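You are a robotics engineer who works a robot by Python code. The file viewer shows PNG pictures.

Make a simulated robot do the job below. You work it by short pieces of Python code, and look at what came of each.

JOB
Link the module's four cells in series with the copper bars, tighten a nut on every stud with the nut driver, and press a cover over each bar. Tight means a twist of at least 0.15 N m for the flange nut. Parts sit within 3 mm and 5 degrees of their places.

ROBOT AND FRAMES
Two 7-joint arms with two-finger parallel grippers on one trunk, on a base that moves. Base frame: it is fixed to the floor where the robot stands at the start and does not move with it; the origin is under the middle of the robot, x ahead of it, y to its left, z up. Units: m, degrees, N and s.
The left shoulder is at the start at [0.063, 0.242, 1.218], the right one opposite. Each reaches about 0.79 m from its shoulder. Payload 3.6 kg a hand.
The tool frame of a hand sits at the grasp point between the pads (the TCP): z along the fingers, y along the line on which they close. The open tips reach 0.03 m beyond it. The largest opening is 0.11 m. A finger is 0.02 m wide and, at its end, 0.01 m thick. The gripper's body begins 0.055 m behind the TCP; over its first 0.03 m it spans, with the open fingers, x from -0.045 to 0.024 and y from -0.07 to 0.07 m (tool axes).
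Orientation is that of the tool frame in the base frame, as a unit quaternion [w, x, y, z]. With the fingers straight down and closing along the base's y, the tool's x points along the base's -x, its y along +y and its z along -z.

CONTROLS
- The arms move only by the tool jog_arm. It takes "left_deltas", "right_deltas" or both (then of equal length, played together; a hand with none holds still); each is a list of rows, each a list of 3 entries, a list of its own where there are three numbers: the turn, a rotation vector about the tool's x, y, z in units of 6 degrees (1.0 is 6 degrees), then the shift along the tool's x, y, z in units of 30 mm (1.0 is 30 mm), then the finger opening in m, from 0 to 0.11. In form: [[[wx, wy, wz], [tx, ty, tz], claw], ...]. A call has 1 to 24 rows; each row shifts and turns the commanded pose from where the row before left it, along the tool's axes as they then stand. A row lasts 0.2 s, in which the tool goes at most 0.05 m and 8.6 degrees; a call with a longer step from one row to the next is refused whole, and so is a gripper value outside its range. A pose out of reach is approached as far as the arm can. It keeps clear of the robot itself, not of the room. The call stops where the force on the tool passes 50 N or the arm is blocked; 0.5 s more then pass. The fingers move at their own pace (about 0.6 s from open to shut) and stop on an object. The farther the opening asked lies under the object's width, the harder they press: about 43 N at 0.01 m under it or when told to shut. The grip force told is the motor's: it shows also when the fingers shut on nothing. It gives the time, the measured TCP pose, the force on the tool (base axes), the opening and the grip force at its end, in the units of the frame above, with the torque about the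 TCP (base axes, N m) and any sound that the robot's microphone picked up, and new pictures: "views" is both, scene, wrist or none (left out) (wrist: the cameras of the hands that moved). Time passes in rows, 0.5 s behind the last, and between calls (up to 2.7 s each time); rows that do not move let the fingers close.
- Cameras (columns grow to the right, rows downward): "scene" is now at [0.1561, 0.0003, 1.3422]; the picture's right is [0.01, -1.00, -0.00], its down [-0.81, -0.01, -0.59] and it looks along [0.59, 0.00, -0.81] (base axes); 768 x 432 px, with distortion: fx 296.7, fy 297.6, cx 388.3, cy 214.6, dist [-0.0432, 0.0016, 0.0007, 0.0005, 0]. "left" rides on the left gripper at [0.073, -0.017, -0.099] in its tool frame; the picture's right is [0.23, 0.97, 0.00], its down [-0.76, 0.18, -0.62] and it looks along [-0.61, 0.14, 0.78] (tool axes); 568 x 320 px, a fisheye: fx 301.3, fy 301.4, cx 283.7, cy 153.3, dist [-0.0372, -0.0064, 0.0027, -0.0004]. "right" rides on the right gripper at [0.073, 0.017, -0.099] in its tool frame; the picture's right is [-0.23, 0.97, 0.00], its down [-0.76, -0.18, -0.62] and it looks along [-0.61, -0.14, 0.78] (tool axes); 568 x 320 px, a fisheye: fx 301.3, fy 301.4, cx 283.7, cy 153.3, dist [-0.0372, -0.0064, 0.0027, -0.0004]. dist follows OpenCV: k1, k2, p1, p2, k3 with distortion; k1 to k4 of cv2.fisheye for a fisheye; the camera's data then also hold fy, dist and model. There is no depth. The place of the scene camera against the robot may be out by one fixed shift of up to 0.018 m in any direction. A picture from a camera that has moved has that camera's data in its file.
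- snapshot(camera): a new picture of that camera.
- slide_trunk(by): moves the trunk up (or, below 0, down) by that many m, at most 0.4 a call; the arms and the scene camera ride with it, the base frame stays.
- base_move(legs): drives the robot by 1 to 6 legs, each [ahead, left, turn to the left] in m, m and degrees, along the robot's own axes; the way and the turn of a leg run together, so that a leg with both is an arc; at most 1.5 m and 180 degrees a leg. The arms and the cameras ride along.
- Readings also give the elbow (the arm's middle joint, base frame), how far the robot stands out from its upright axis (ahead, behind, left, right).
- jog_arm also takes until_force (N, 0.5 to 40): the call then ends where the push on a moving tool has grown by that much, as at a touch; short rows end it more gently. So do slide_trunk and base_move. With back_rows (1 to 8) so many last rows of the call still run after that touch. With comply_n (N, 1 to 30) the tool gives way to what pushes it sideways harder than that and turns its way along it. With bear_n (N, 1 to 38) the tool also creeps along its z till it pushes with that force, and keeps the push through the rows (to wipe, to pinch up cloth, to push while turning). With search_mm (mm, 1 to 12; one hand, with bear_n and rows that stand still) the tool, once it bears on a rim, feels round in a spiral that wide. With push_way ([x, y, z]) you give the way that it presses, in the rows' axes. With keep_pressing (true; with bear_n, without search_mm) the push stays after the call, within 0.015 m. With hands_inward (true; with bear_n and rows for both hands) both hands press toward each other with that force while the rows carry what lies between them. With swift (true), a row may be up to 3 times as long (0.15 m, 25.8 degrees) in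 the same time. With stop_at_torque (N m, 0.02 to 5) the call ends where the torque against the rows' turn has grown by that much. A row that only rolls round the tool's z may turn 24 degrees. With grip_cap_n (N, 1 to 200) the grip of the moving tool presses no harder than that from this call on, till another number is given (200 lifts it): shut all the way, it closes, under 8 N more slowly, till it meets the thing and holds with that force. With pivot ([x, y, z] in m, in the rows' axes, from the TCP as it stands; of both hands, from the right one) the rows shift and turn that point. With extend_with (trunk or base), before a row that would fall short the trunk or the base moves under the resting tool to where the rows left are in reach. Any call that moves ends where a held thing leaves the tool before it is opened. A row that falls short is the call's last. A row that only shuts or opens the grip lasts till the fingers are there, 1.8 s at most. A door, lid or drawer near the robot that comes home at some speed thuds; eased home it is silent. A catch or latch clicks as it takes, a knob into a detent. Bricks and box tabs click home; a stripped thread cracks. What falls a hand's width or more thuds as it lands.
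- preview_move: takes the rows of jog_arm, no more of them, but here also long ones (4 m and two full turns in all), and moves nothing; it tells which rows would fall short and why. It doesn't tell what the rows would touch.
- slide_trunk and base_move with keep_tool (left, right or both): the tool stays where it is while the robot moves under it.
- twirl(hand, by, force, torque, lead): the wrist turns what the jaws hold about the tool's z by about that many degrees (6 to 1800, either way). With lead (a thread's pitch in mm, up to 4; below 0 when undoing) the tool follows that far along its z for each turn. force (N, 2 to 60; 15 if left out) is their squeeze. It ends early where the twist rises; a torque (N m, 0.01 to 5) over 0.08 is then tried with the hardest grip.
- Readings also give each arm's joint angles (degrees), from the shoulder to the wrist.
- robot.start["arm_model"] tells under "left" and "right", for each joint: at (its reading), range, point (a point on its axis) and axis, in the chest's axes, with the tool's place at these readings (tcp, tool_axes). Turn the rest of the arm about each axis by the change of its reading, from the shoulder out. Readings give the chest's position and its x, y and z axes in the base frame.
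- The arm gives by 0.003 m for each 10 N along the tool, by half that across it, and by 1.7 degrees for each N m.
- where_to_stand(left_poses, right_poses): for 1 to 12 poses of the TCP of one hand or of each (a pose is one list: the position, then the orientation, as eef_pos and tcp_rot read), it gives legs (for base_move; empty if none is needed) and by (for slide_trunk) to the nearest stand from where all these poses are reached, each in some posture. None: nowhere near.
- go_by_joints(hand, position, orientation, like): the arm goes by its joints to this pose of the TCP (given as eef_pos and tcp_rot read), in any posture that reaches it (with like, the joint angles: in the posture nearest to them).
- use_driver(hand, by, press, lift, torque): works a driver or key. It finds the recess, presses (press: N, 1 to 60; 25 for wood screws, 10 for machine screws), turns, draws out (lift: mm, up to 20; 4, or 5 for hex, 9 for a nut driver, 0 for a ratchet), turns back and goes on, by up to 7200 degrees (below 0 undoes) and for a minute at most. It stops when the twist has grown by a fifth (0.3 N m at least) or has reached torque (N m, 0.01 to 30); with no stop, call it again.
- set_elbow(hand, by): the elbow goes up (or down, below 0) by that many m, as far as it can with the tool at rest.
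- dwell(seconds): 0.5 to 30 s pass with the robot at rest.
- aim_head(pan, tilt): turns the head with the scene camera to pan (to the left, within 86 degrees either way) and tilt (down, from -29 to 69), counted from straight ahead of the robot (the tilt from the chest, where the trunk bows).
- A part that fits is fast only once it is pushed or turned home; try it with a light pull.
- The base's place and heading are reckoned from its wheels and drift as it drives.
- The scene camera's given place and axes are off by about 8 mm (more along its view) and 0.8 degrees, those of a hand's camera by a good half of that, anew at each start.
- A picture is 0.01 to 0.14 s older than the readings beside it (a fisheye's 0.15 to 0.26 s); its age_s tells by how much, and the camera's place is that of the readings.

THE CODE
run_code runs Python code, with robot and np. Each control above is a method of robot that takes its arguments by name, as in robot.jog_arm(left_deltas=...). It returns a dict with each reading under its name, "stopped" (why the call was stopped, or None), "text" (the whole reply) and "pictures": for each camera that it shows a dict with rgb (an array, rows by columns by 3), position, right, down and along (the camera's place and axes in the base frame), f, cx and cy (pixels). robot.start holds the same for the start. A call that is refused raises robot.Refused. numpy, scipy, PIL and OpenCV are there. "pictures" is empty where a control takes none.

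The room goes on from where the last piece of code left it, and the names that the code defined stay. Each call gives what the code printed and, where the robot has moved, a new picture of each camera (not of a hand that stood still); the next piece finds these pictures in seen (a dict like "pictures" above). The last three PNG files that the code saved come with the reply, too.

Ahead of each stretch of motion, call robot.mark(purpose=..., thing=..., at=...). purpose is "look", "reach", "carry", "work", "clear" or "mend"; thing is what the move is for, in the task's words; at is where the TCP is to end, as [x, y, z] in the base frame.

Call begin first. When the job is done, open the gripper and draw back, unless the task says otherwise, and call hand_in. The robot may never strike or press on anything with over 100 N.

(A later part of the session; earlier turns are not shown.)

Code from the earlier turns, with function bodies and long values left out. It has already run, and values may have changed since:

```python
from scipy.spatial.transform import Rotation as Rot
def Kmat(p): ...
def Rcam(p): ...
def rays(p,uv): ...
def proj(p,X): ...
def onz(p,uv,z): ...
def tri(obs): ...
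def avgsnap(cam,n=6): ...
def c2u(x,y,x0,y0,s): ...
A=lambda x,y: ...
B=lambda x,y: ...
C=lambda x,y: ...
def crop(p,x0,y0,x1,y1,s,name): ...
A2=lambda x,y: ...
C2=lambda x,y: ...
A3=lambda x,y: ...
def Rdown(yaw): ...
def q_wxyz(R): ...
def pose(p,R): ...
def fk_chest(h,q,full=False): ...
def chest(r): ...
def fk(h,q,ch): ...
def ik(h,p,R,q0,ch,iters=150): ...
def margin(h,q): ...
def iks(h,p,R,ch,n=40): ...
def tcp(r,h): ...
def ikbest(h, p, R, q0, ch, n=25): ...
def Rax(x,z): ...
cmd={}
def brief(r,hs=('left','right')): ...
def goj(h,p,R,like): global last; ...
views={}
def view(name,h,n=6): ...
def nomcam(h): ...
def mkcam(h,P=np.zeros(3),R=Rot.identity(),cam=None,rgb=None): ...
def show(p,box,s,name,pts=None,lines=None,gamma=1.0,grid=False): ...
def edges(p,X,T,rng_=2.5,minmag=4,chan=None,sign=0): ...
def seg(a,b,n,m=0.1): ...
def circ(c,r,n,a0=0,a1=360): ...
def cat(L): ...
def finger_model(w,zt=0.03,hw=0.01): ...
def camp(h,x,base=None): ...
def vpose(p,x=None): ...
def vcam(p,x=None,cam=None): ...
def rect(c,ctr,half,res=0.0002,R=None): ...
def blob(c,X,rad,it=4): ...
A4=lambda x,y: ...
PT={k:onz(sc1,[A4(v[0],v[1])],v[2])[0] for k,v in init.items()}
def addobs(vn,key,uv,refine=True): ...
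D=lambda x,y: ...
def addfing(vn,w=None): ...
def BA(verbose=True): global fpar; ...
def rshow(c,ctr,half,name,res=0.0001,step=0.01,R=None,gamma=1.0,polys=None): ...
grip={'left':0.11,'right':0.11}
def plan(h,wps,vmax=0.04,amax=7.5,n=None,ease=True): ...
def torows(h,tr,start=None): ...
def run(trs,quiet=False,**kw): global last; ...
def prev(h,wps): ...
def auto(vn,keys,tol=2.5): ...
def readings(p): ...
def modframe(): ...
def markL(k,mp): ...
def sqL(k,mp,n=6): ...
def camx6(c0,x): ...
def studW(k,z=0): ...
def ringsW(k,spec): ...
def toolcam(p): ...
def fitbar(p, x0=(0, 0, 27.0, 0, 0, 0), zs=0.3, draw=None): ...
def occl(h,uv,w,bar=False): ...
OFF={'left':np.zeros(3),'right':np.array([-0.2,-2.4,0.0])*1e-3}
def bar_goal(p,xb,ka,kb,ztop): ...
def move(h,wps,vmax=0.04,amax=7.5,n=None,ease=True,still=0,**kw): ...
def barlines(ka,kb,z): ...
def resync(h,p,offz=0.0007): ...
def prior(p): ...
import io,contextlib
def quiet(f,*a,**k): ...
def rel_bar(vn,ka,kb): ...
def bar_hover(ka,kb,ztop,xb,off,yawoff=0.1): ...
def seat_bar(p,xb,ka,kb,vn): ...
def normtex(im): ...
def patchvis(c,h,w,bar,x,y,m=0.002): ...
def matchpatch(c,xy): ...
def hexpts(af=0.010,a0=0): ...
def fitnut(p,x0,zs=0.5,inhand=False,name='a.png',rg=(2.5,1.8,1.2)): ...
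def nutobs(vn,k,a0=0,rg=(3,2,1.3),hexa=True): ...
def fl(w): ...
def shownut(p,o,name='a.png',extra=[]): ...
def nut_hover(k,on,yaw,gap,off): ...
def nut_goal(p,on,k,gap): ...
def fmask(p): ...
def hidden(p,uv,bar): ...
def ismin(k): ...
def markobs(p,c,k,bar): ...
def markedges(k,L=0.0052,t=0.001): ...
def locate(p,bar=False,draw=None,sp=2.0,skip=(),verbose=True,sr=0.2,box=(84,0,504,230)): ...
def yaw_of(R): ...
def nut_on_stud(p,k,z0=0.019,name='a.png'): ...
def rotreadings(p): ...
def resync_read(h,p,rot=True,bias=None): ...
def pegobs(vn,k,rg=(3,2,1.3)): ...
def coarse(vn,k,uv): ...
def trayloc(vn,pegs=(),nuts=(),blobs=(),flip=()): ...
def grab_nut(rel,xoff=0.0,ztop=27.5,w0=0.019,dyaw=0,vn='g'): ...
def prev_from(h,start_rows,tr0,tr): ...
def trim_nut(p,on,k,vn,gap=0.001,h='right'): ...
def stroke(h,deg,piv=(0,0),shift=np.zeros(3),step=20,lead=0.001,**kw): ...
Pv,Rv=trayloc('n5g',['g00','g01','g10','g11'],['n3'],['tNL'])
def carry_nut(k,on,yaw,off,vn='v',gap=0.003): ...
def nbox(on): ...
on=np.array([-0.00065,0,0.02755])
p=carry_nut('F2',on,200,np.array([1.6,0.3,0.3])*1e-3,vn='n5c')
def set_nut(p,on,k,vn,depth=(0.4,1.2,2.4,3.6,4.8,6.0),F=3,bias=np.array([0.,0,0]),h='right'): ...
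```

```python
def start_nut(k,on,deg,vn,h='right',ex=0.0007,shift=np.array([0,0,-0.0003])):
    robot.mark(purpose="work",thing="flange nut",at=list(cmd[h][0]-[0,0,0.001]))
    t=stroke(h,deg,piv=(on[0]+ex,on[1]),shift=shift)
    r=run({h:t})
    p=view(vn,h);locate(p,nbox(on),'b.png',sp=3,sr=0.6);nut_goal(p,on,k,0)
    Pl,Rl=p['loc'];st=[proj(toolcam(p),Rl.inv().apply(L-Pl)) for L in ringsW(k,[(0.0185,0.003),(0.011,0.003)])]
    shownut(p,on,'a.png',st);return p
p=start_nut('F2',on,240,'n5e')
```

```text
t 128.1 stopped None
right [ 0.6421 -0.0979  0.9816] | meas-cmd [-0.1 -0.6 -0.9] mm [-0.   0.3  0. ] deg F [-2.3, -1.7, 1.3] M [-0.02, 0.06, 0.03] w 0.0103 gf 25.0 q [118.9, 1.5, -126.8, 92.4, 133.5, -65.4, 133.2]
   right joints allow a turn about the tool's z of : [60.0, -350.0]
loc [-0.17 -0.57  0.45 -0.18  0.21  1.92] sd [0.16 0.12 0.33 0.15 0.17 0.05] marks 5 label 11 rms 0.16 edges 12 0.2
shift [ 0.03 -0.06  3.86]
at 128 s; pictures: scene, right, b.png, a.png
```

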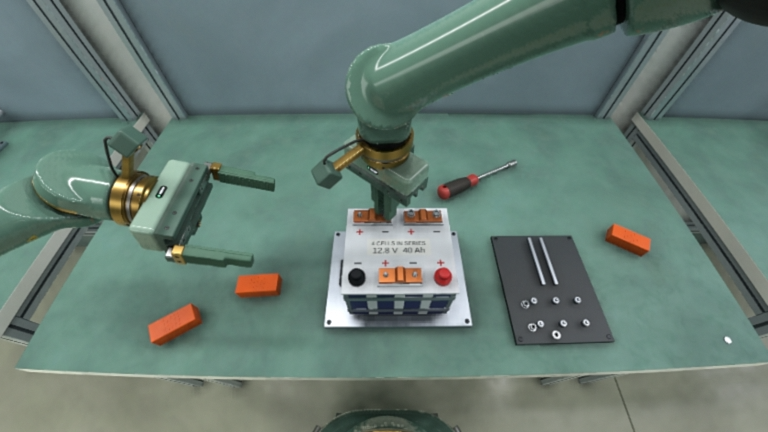

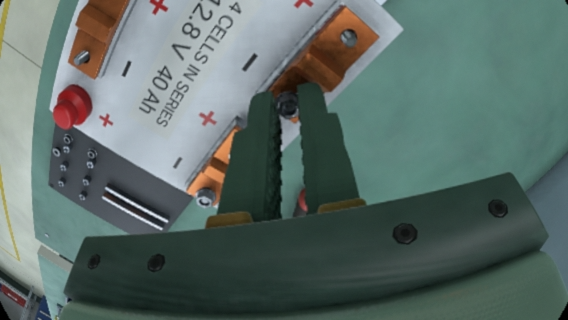

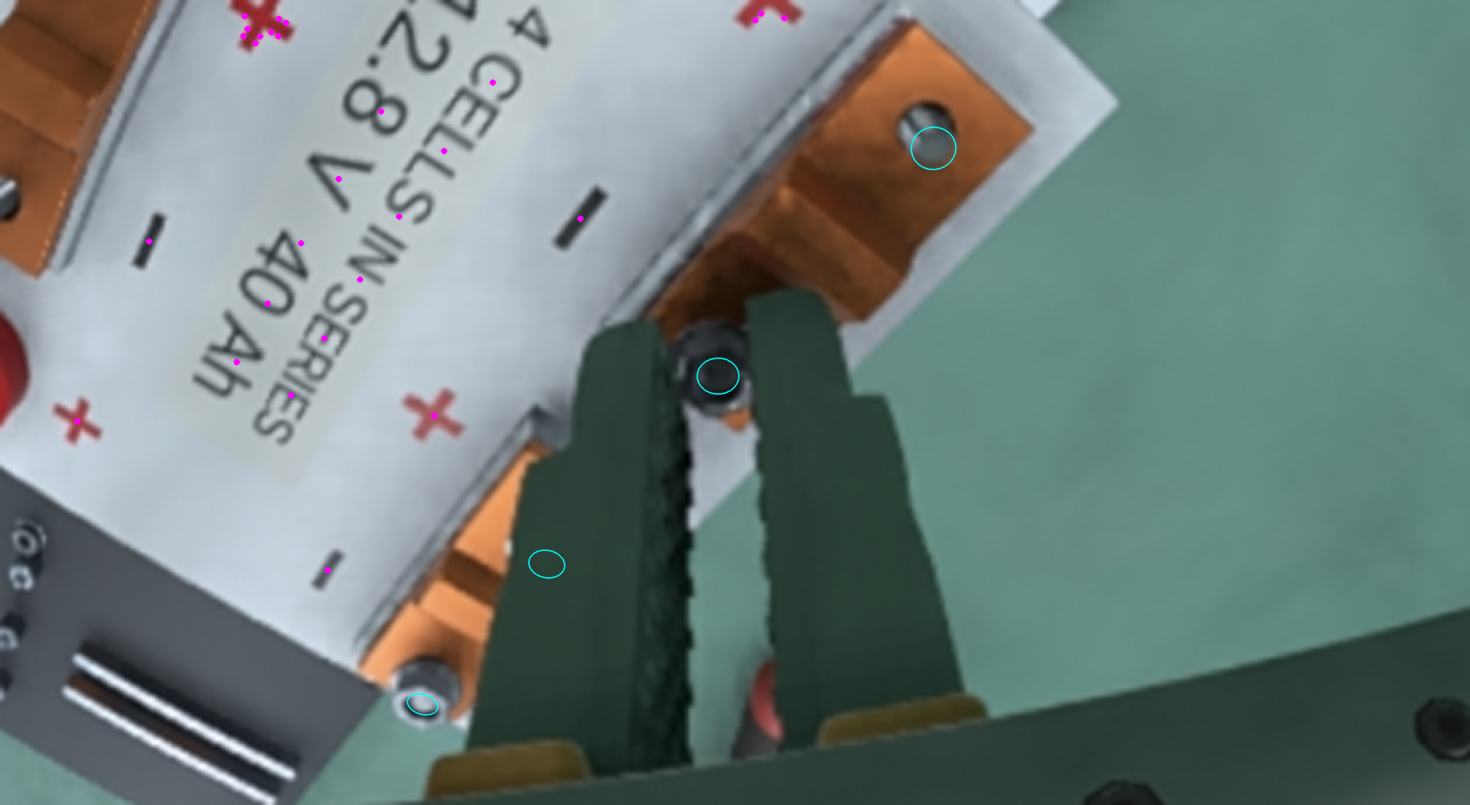

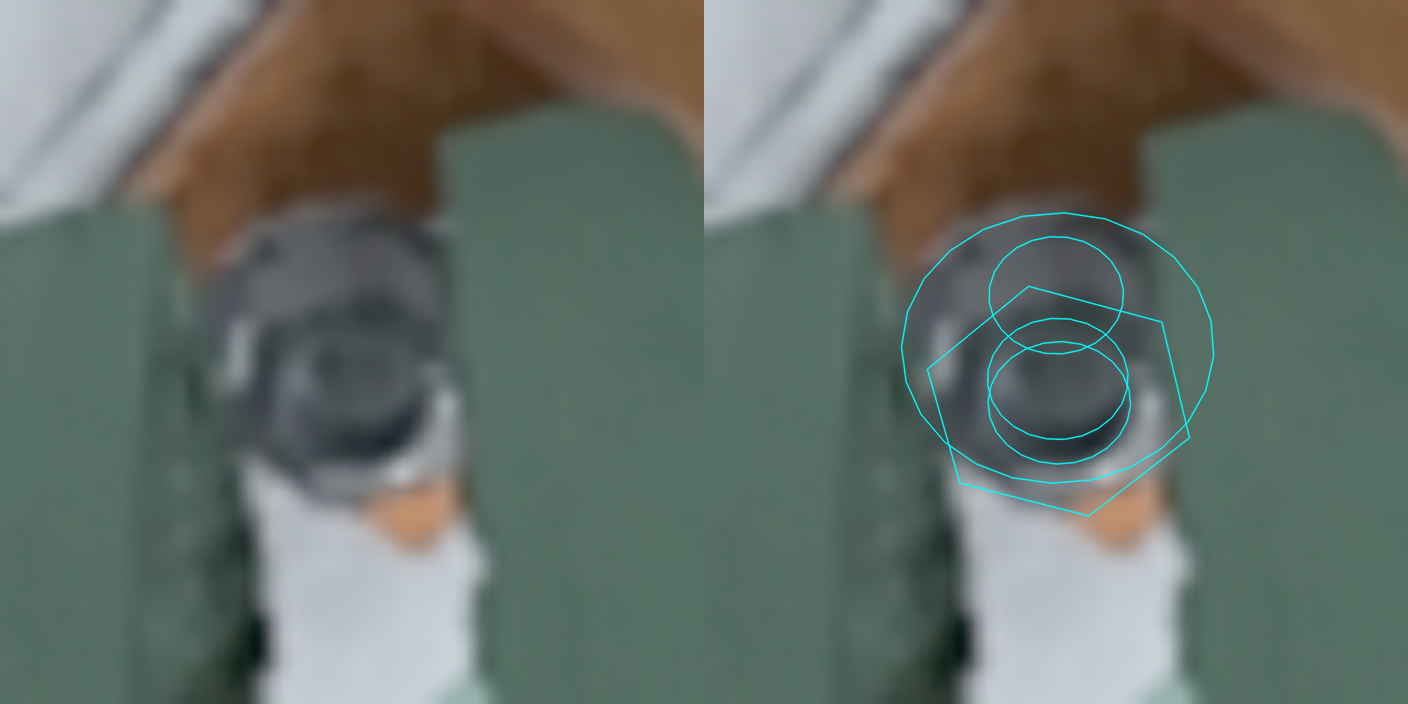

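```python
def goto_nut(k,yaw,xoff,vn,mid=(0.58,-0.25,1.005)):
    P,R=cmd['right'];N=PT[k];y0=yaw_of(R);Y=lambda f:Rdown(y0+f*(yaw-y0))
    H=N+[0,0,0.044]-Rdown(yaw).apply([xoff*1e-3,0,0])+[0.0003,0.0008,0]
    robot.mark(purpose="clear",thing="flange nut",at=list(P+[0,0,0.028]))
    run({'right':[(P,R,0.019)]},quiet=True)
    wps=[(P+[0,0,0.024],Y(0.08)),(mid,Y(0.45)),(H+[0.003,0.008,0.06],Y(0.82)),(H,Rdown(yaw),0.018)]
    robot.mark(purpose="reach",thing="flange nut",at=list(H-[0,0,0.016]))
    move('right',wps,amax=8.3,still=2)
    p=view(vn,'right');show(p,(84,0,568,230),3,'b.png');return p
p=goto_nut('n3',120,3.2,'n3a')
Pv,Rv=vpose(p);o=Rv.inv().apply(PT['n3']-Pv)
xn=fitnut(p,(o[0]*1e3,o[1]*1e3,o[2]*1e3,0),rg=(3,2.5,1.8,1.2))
```

```text
t 133.4 stopped None
right [ 0.5311 -0.3428  0.8768] | meas-cmd [-0.4 -0.6 -1.1] mm [-0.3  0.2  0.3] deg F [-0.3, -0.4, -0.1] M [0.03, 0.0, -0.01] w 0.0181 gf 0.0 q [95.4, 55.7, -123.1, 129.0, 88.0, -76.5, -19.9]
   left_mean force : [0.18, 0.08, 0.05]
   right_mean force : [0.15, 0.28, -0.15]
   right joints allow a turn about the tool's z of : [190.0, -150.0]
nut [ 2.94 -0.14 44.    0.35  3.21] n 42 rms 0.36
at 133 s; pictures: scene, right, b.png, a.png
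```

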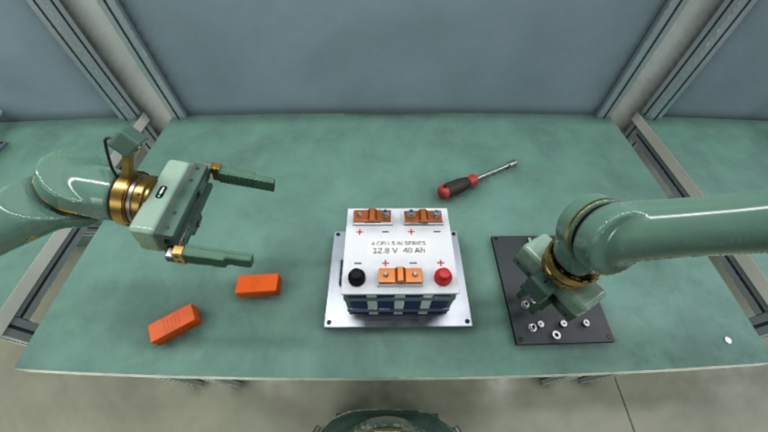

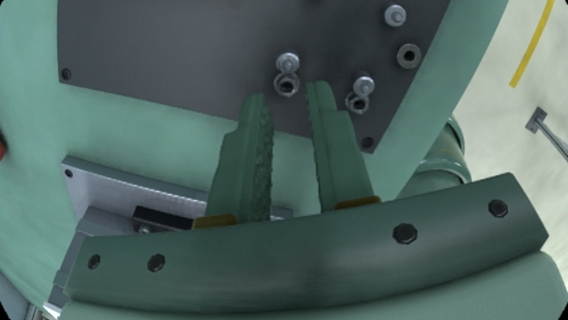

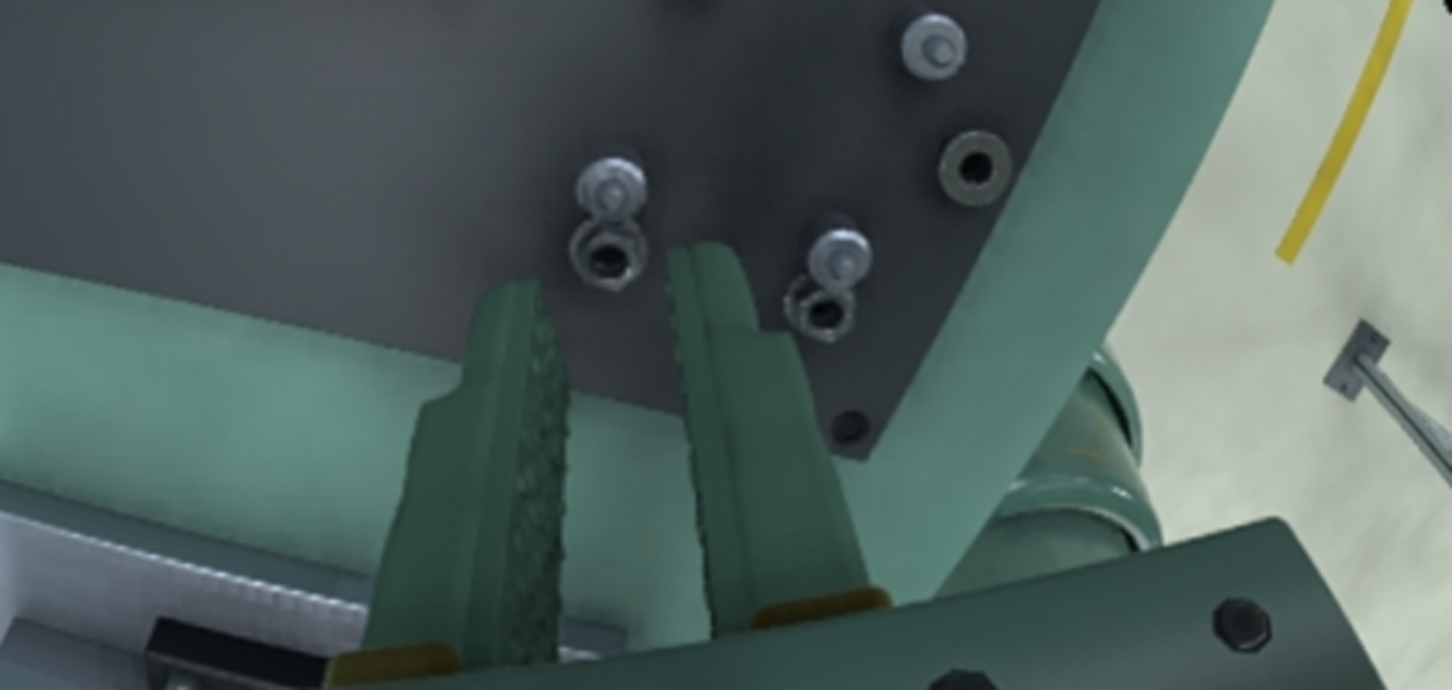

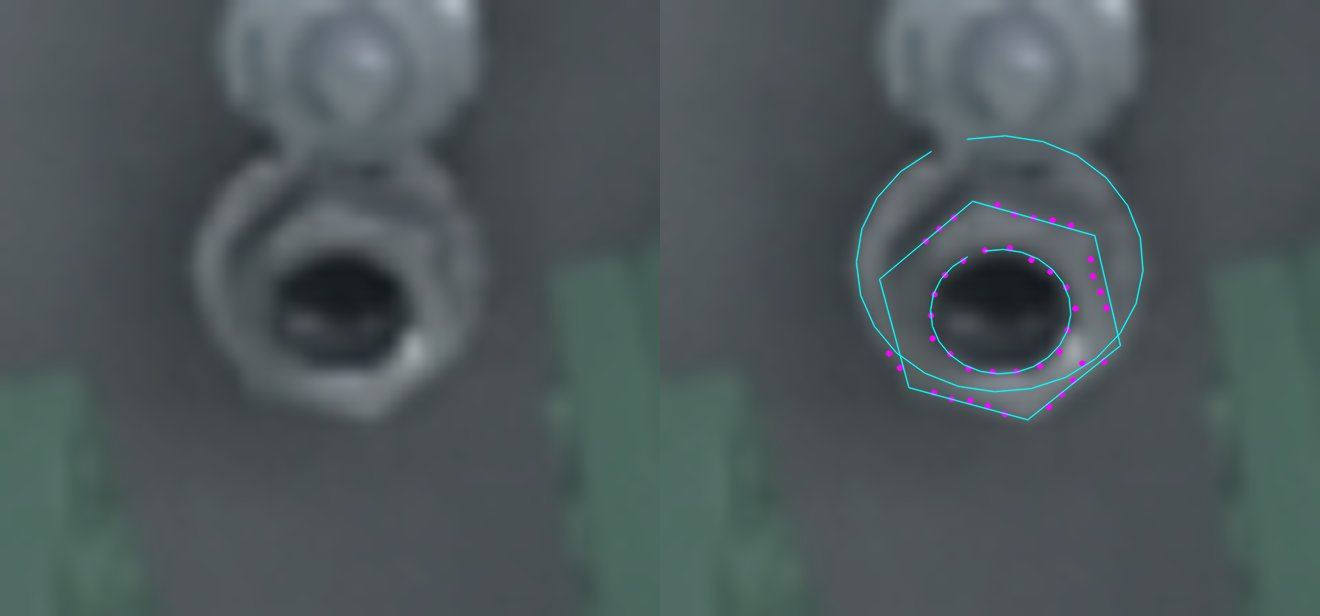

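```python
p=views['n3a'];coarse('n3a','n3',proj(toolcam(p),xn[:3]*1e-3)[0])
Pv,Rv=trayloc('n3a',['g00','g10','g11'],['n3','n4'],['tNL','tFL'],['n6'])
quiet(BA,False);Pv,Rv=vpose(p);o=Rv.inv().apply(PT['n3']-Pv)*1e3;og=Rv.inv().apply(PT['g00']-Pv)*1e3
print(p['x'],o,og,{k:PT[k] for k in ('n3','n4','n6')})
assert abs(o[2]-44)<2.5 and og[0]-o[0]>13
dz=(PT['n3'][2]-0.8338)*1e3
p=grab_nut([o[0],o[1],o[2]+dz*0.7],xoff=3.2,w0=0.018,vn='n3g');p['x']=views['n3a']['x'].copy()
Pv,Rv=trayloc('n3g',['g00','g10','g11'],['n4'],['tNL','tFL'],['n6']);on=Rv.inv().apply(PT['n3']-Pv);print(on*1e3);shownut(p,on*[1,0,1])
```

```text
coarse [-0.2966 -1.0952  0.      0.      0.      0.    ]
n3a [-0.48 -0.79 -0.4  -0.11 -0.1   0.11] sd [0.11 0.13 0.14 0.16 0.08 0.05] ['tFL', 'tNL', 'n3', 'n4', 'n6', 'g00', 'g10', 'g11'] res [ 0.   0.   0.   0.  -0.1 -0.1 -0.  -0.5  0.  -0.1  0.   0.3 -0.   0.   0.1  0.1]
[-0.4373 -0.5442 -0.3633 -0.1237 -0.0975  0.089 ] [ 3.1971 -0.106  43.5894] [17.0346  3.5653 40.3251] {'n3': array([ 0.5329, -0.3455,  0.834 ]), 'n4': array([ 0.4931, -0.3475,  0.8337]), 'n6': array([ 0.4794, -0.3828,  0.8334])}
t 135.1 stopped None
right [ 0.5317 -0.3442  0.8611] | meas-cmd [ 0.1 -2.1 -0.6] mm [-0.1  0.3  0.2] deg F [-0.7, 0.3, -0.1] M [-0.01, 0.0, -0.02] w 0.0093 gf 20.4 q [93.1, 55.0, -123.2, 127.2, 85.7, -74.9, -20.3]
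   left_mean force : [0.16, 0.31, 0.0]
   right_mean force : [-0.09, 0.0, -0.12]
   right joints allow a turn about the tool's z of : [190.0, -150.0]
n3g [-0.14 -1.51  0.56  0.07  0.04 -0.  ] sd [0.1  0.09 0.13 0.14 0.07 0.05] ['tFL', 'tNL', 'n4', 'n6', 'g00', 'g10', 'g11'] res [-0.  -0.   0.2  0.   0.1 -0.1 -0.1  0.1  0.   0.  -0.1  0.  -0.  -0.1]
[ 2.3709 -0.2464 28.2818]
at 135 s; pictures: scene, right, a.png
```

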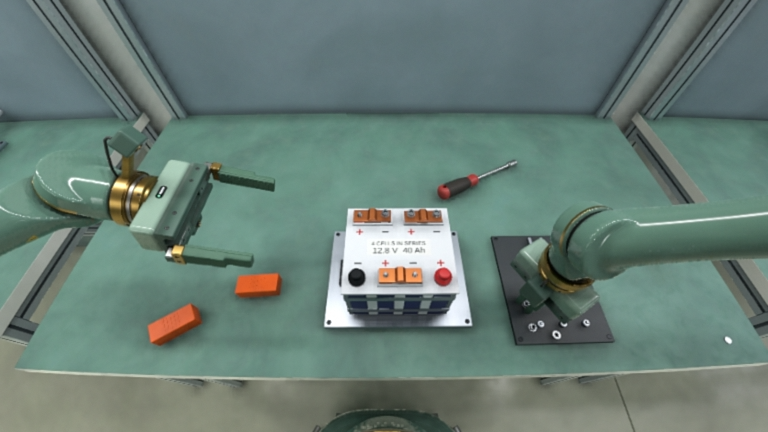

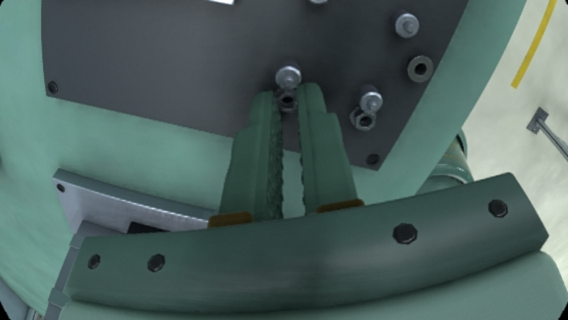

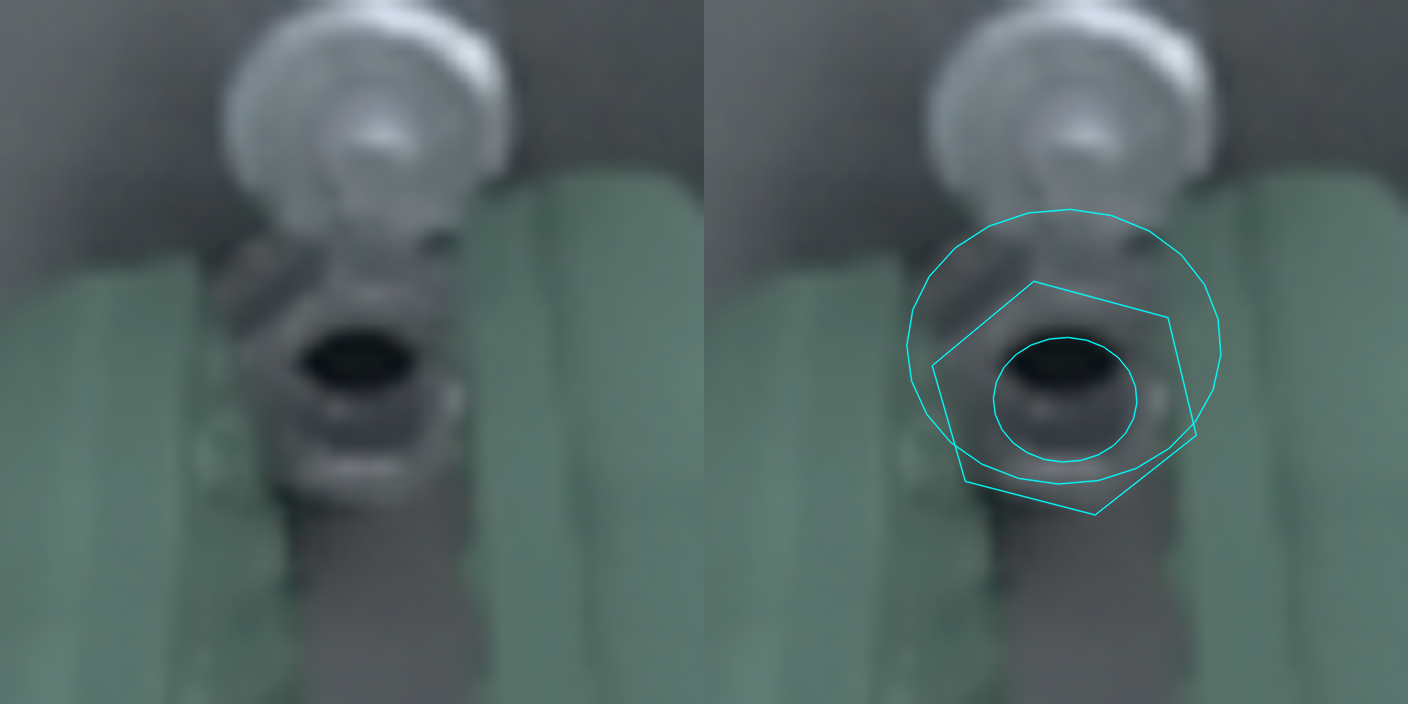

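```python
on=np.array([0.00245,0,0.0284])
p=carry_nut('N3',on,235,np.array([0.8,-0.2,0.5])*1e-3,vn='n3c')
```

```text
t 139.0 stopped None
right [ 0.5347 -0.1426  0.9875] | meas-cmd [ 0.1  0.7 -2.7] mm [-0.2  0.  -0.1] deg F [-0.4, -0.3, -0.6] M [0.0, 0.03, 0.0] w 0.0093 gf 20.2 q [100.4, 20.3, -102.1, 121.9, 115.9, -94.8, -105.0]
   left_mean force : [0.34, 0.3, -0.03]
   right_mean force : [-0.14, 0.24, -0.5]
   right joints allow a turn about the tool's z of : [330.0, -100.0]
loc [ 0.42 -0.69  0.31 -0.13  0.09 -0.  ] sd [0.23 0.23 0.41 0.25 0.19 0.11] marks 3 label 1 rms 0.16 edges 0 
shift [0.43 0.57 0.19]
at 139 s; pictures: scene, right, b.png, a.png
```

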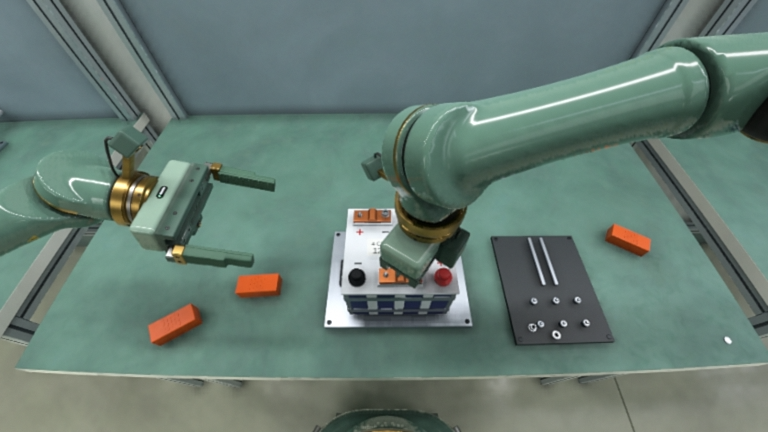

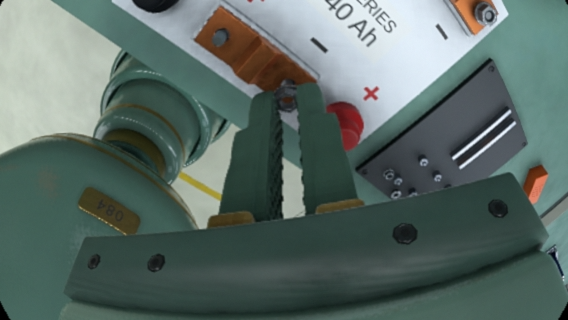

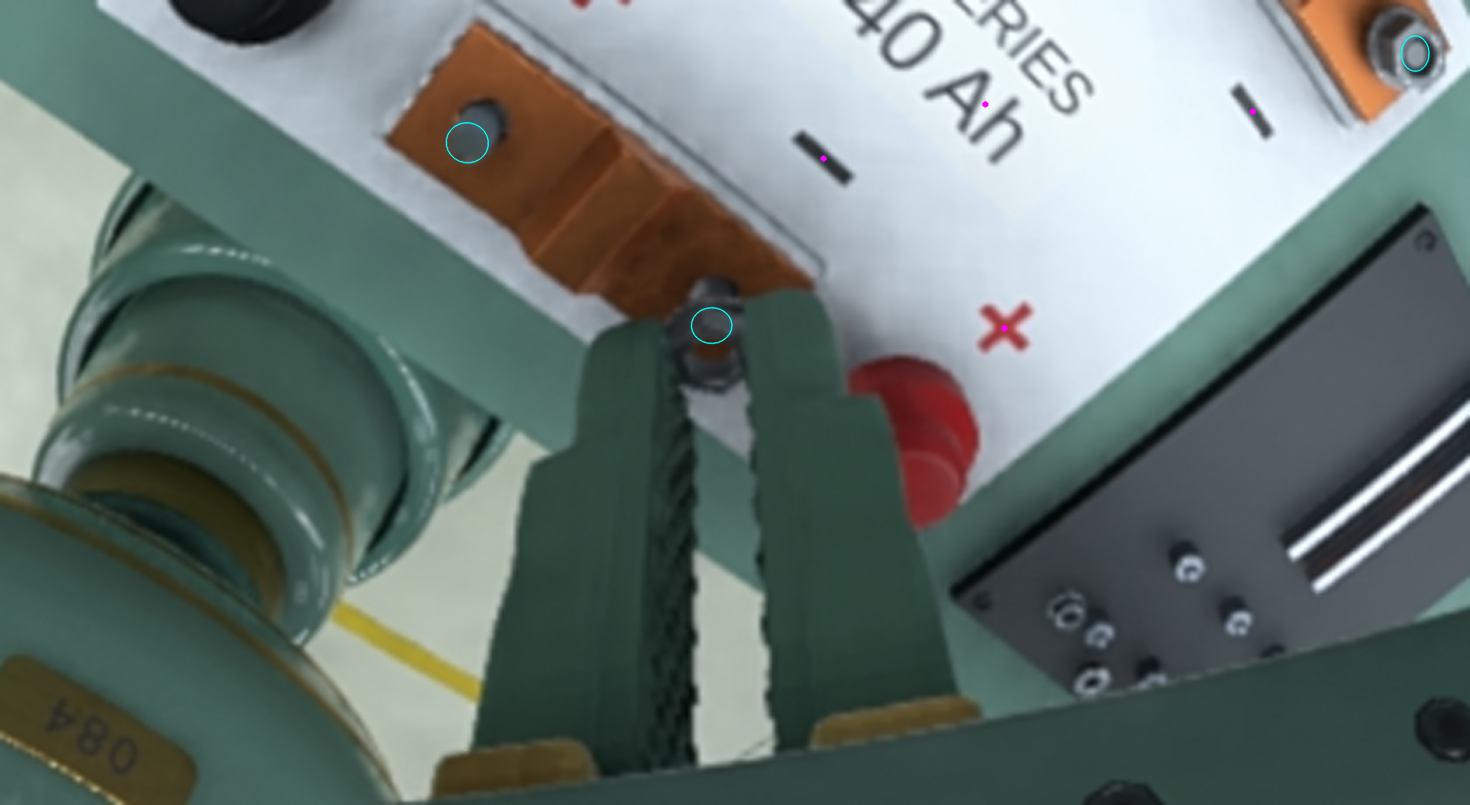

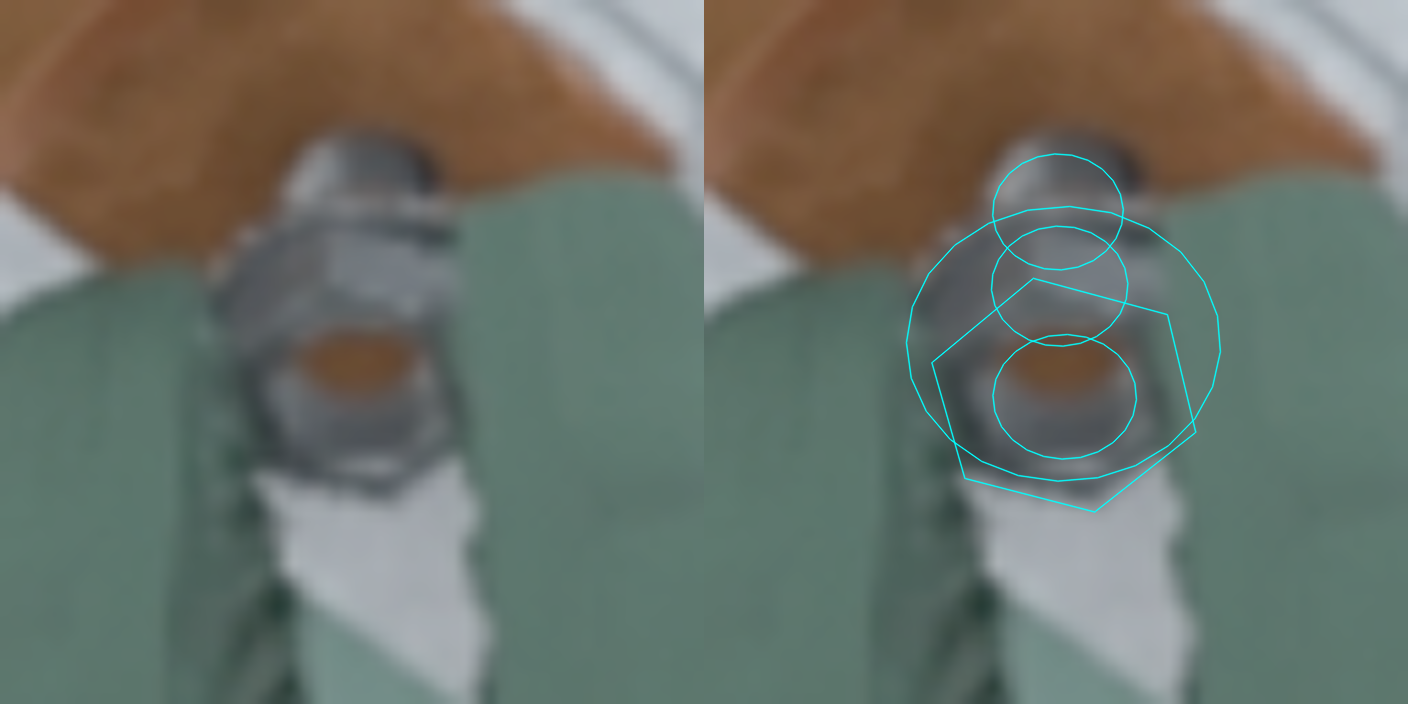

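```python
q=set_nut(p,on,'N3','n3d',depth=(0,1.2,2.4,3.6,4.8,6.0),bias=np.array([-0.0001,-0.0001,0]))
```

```text
shift [ 0.43  0.57 -0.81]
t 140.9 stopped stopped in row 6 (right hand): the force on the tool changed by as much as was asked; the commanded pose now lies on the row's line, as far along as the tool got
right [ 0.5351 -0.1436  0.9829] | meas-cmd [ 0.1 -0.8 -0.5] mm [-0.1  0.2 -0.2] deg F [-0.7, -0.6, 1.4] M [-0.04, 0.03, 0.03] w 0.0093 gf 20.5 q [99.6, 20.2, -102.4, 121.7, 114.9, -94.5, -105.0]
   right joints allow a turn about the tool's z of : [330.0, -100.0]
   stopped in row 6 (right hand) : the force on the tool changed by as much as was asked; the commanded pose now lies on the row's line, as far along as the tool got
loc [ 0.39 -0.71  1.3  -0.2   0.05  0.02] sd [0.19 0.22 0.41 0.29 0.17 0.12] marks 3 label 2 rms 0.16 edges 0 
shift [0.1  0.17 3.02]
readings-loc [[-0.3, -0.1, -1.8], [-1.8, 1.0, -1.1], [-1.7, 0.8, -1.7]]
at 141 s; pictures: scene, right, b.png, a.png
```

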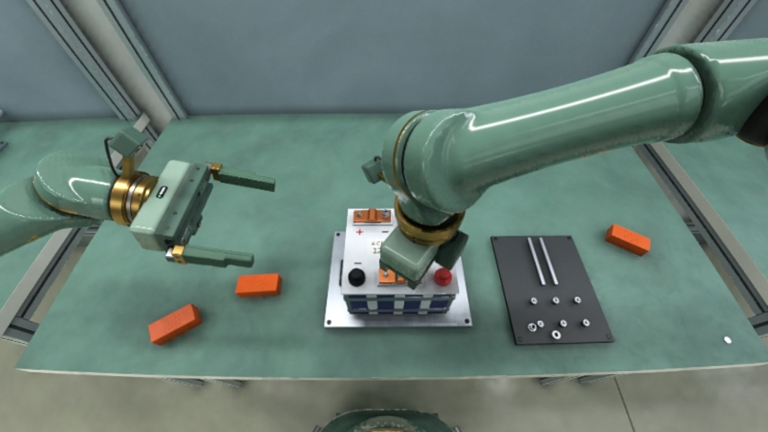

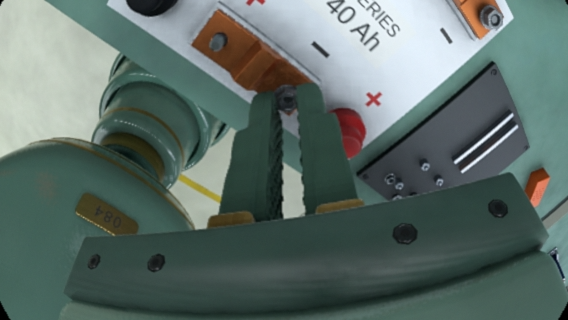

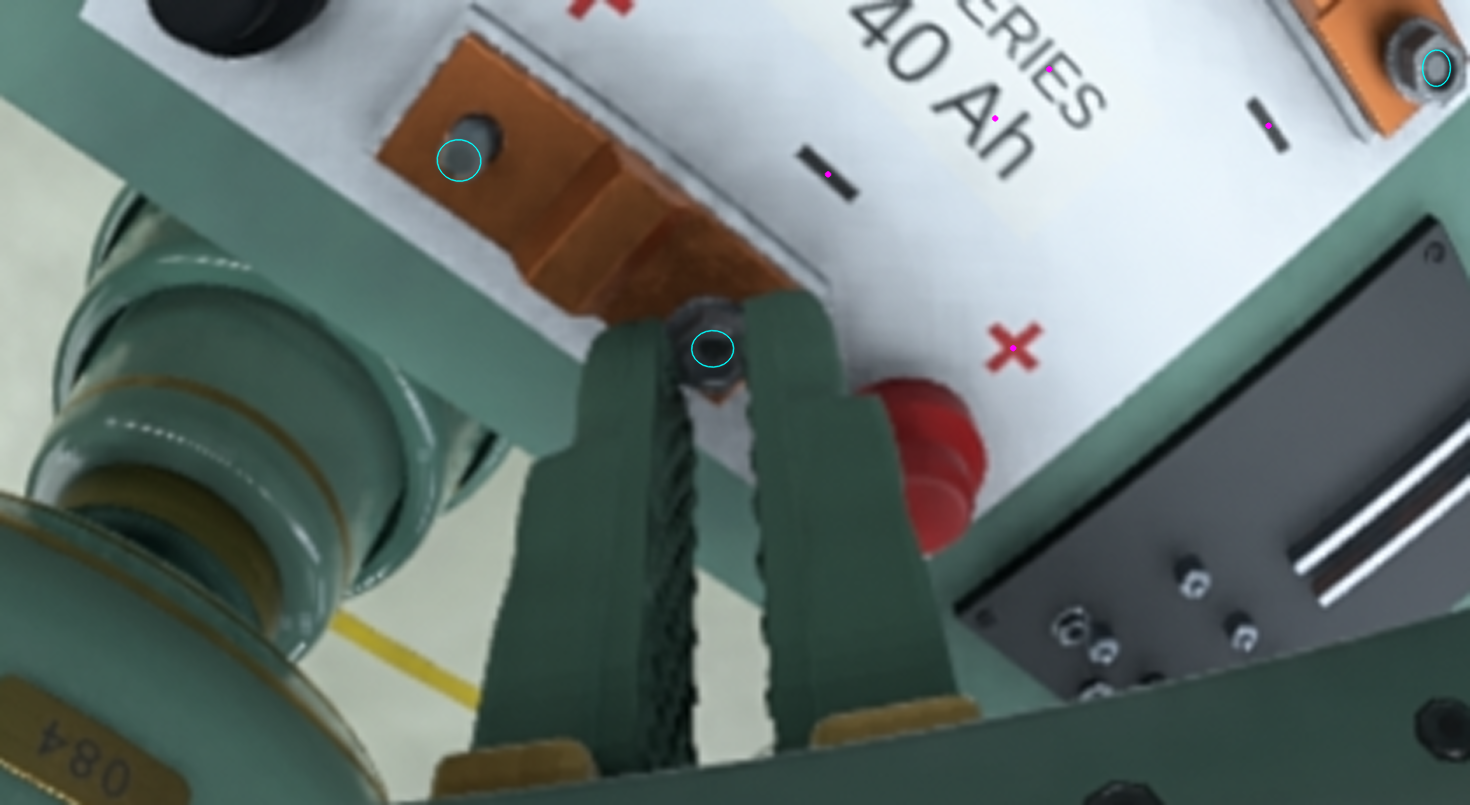

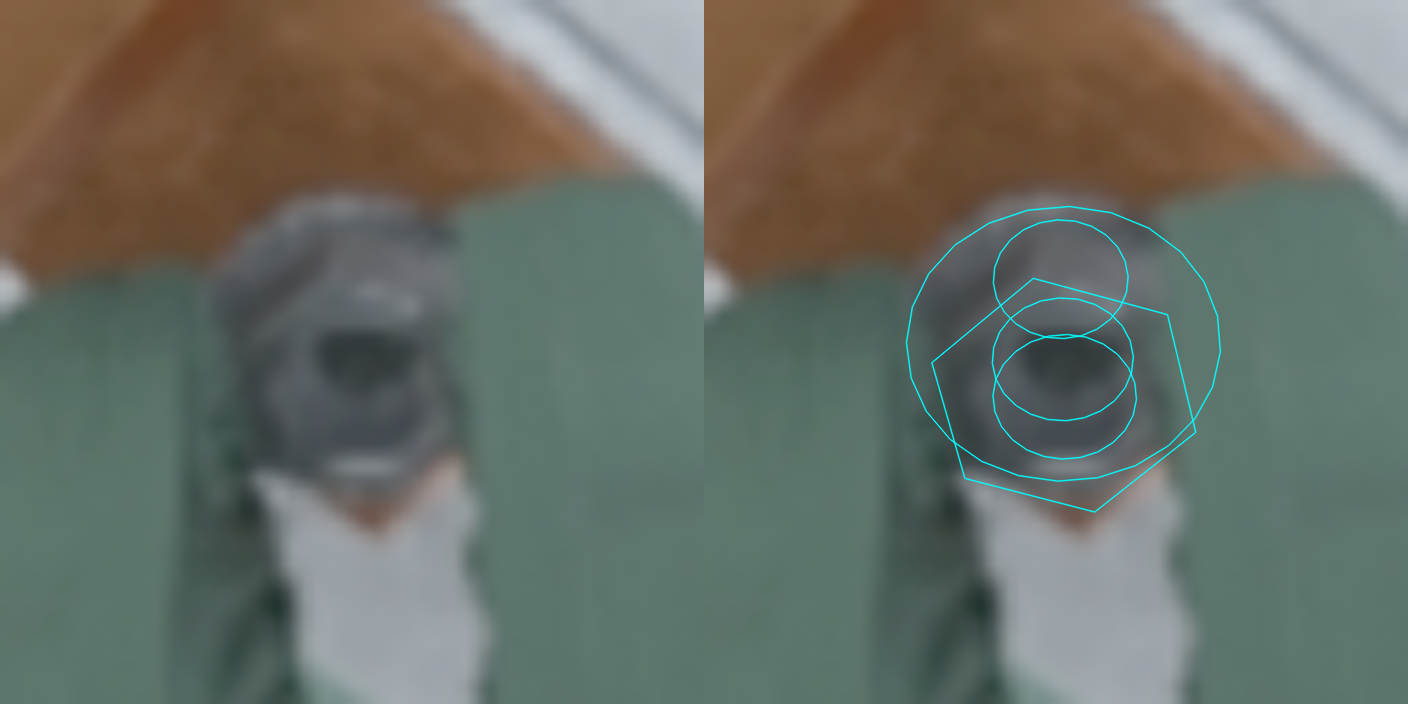

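```python
try:
    p=start_nut('N3',on,240,'n3e',ex=0.0005)
except robot.Refused as e: print('refused',e)
```

```text
t 143.8 stopped None
right [ 0.5404 -0.1411  0.9815] | meas-cmd [ 0.8 -0.5 -1.5] mm [0.  0.3 0.1] deg F [-0.5, 0.9, 0.4] M [0.04, 0.02, 0.01] w 0.0093 gf 20.9 q [131.3, 3.2, -133.1, 120.5, 122.1, -47.8, 111.7]
   right joints allow a turn about the tool's z of : [90.0, -340.0]
loc [-0.35 -2.26  1.34  0.07  0.07  0.58] sd [0.65 0.79 0.6  0.51 0.6  0.36] marks 0 label 0 rms 0.0 edges 15 0.49
shift [0.08 1.21 3.33]
at 144 s; pictures: scene, right, b.png, a.png
```

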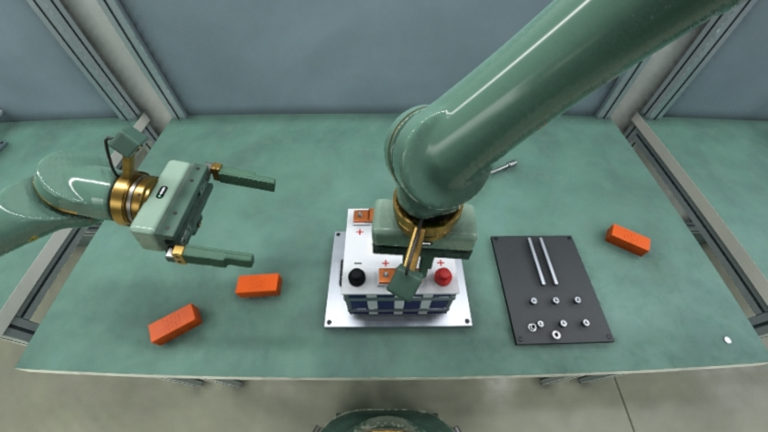

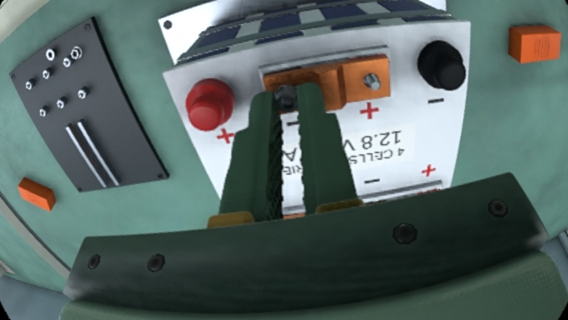

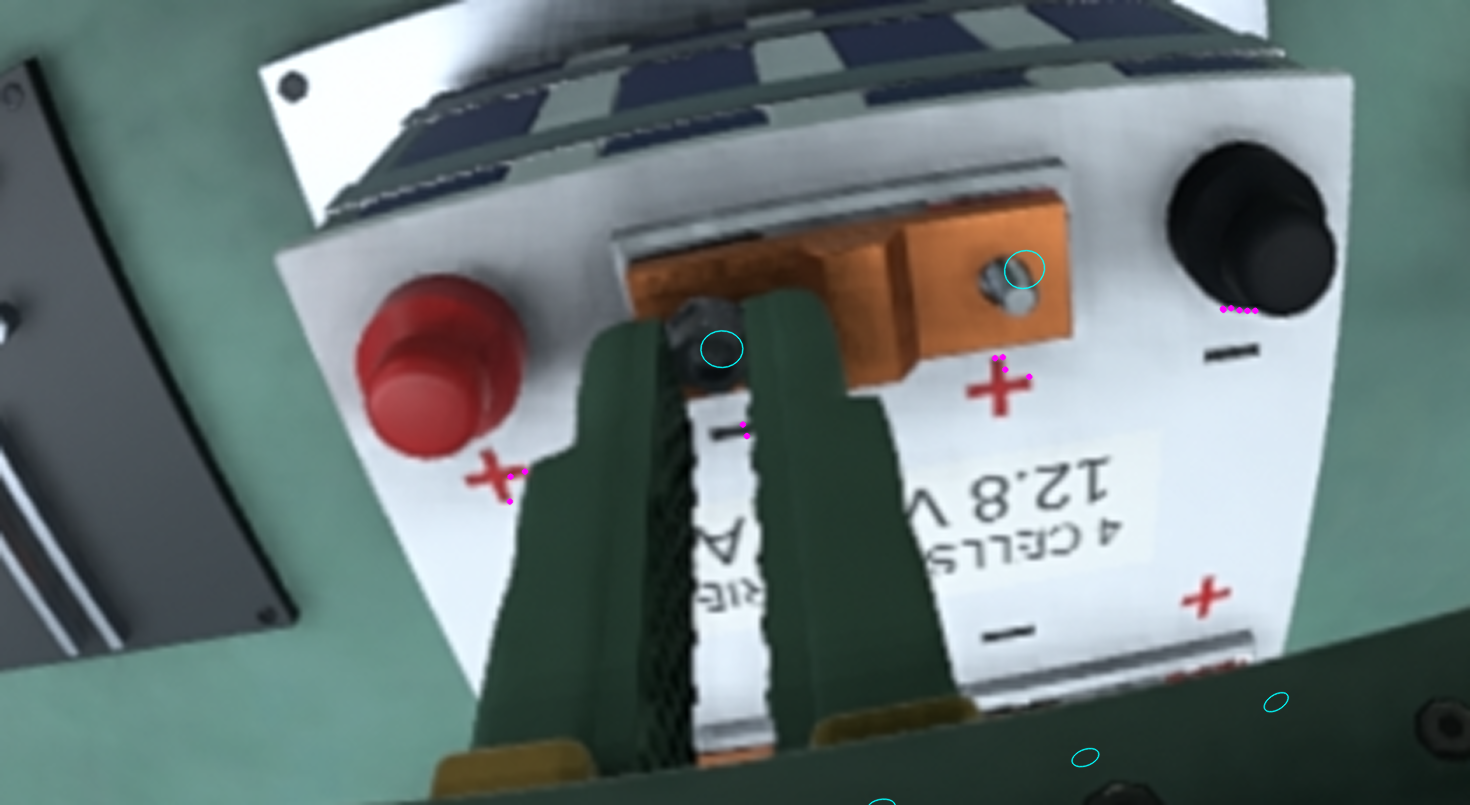

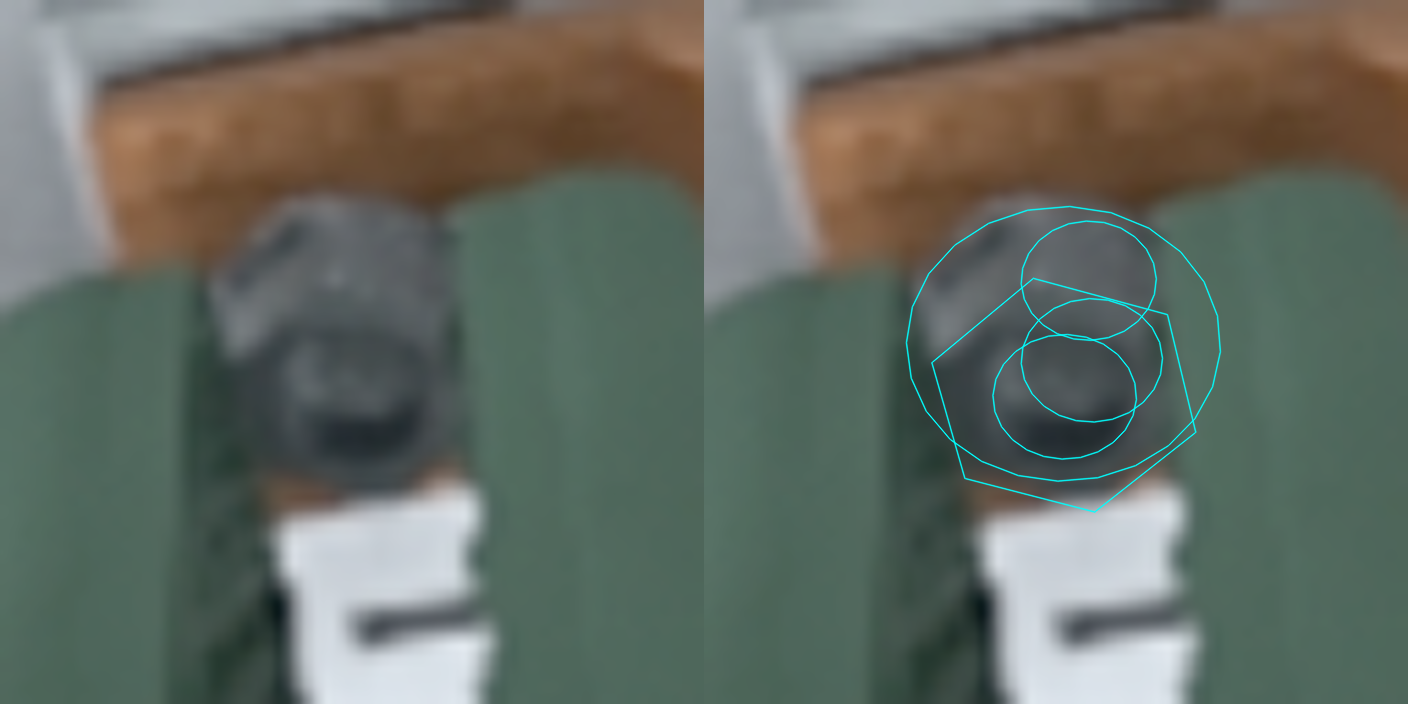

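```python
def locate_yaw(p,bar,yaws=(0,2,4,6),**kw):
    c0=p['cmd'];off=OFF[p['hand']].copy();best=None
    for y in yaws:
        p['cmd']=(c0[0],Rot.from_euler('z',y,degrees=True)*c0[1]);OFF[p['hand']]=off.copy()
        buf=io.StringIO()
        with contextlib.redirect_stdout(buf): o=locate(p,bar,sp=3,sr=0.6)
        s=buf.getvalue()
        if o is None: continue
        n=int(s.split('marks')[1].split()[0])+int(s.split('label')[1].split()[0])
        if best is None or n>best[0]: best=(n,y,s,p['loc'],p['loccam'])
    p['cmd']=c0;p['loc'],p['loccam']=best[3:];print('yaw lag',best[1],best[2]);OFF[p['hand']]=p['loc'][0]-c0[0]
OFF['right']=np.array([0,-0.7,0.7])*1e-3
locate_yaw(views['n3e'],nbox(on));nut_goal(views['n3e'],on,'N3',0)
```

```text
yaw lag 4 loc [-0.03 -0.56  0.86 -0.09  0.13  2.61] sd [0.2  0.23 0.2  0.17 0.17 0.1 ] marks 3 label 4 rms 0.15 edges 40 0.18

shift [-0.21 -0.14  3.81]
at 144 s; pictures: none, as the robot has not moved
```

```python
p=goto_nut('n4',120,4.8,'n4a',mid=(0.52,-0.25,1.005))
Pv,Rv=vpose(p);o=Rv.inv().apply(PT['n4']-Pv)
xn=fitnut(p,(o[0]*1e3,o[1]*1e3,o[2]*1e3,0),rg=(3,2.5,1.8,1.2))
coarse('n4a','n4',proj(toolcam(p),xn[:3]*1e-3)[0])
Pv,Rv=trayloc('n4a',['g00','g10','g11'],['n4'],['tNL'],['n6'])
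quiet(BA,False);Pv,Rv=vpose(p);o=Rv.inv().apply(PT['n4']-Pv)*1e3;og=Rv.inv().apply(PT['g10']-Pv)*1e3
print(p['x'],o,og,{k:PT[k] for k in ('n4','n6')})
```

```text
t 148.0 stopped None
right [ 0.4909 -0.3432  0.8758] | meas-cmd [-0.1 -0.7 -1.9] mm [-0.3  0.2  0.1] deg F [0.3, 0.0, -0.5] M [0.0, 0.03, 0.02] w 0.0182 gf 0.0 q [95.8, 58.1, -126.6, 136.8, 82.7, -78.0, -12.8]
   left_mean force : [-0.19, -0.55, -0.3]
   right_mean force : [0.47, 0.28, -0.64]
   right joints allow a turn about the tool's z of : [180.0, -160.0]
nut [ 4.5   0.65 44.   -1.6   3.21] n 39 rms 0.56
coarse [ 0.4117 -0.7288  0.      0.      0.      0.    ]
n4a [ 0.49 -0.46 -0.05 -0.29 -0.14 -0.12] sd [0.2  0.28 0.39 0.36 0.23 0.1 ] ['tNL', 'n4', 'n6', 'g00', 'g10'] res [-0.1 -0.5  0.3  0.  -0.   0.1 -0.3 -0.1  0.1  0.2]
[ 0.4894 -0.4077 -0.1474 -0.2135 -0.1358 -0.0195] [ 4.7723  0.7972 43.3873] [16.9436  3.6809 40.2495] {'n4': array([ 0.4933, -0.3476,  0.8342]), 'n6': array([ 0.4796, -0.3829,  0.8338])}
at 148 s; pictures: scene, right, b.png, a.png
```

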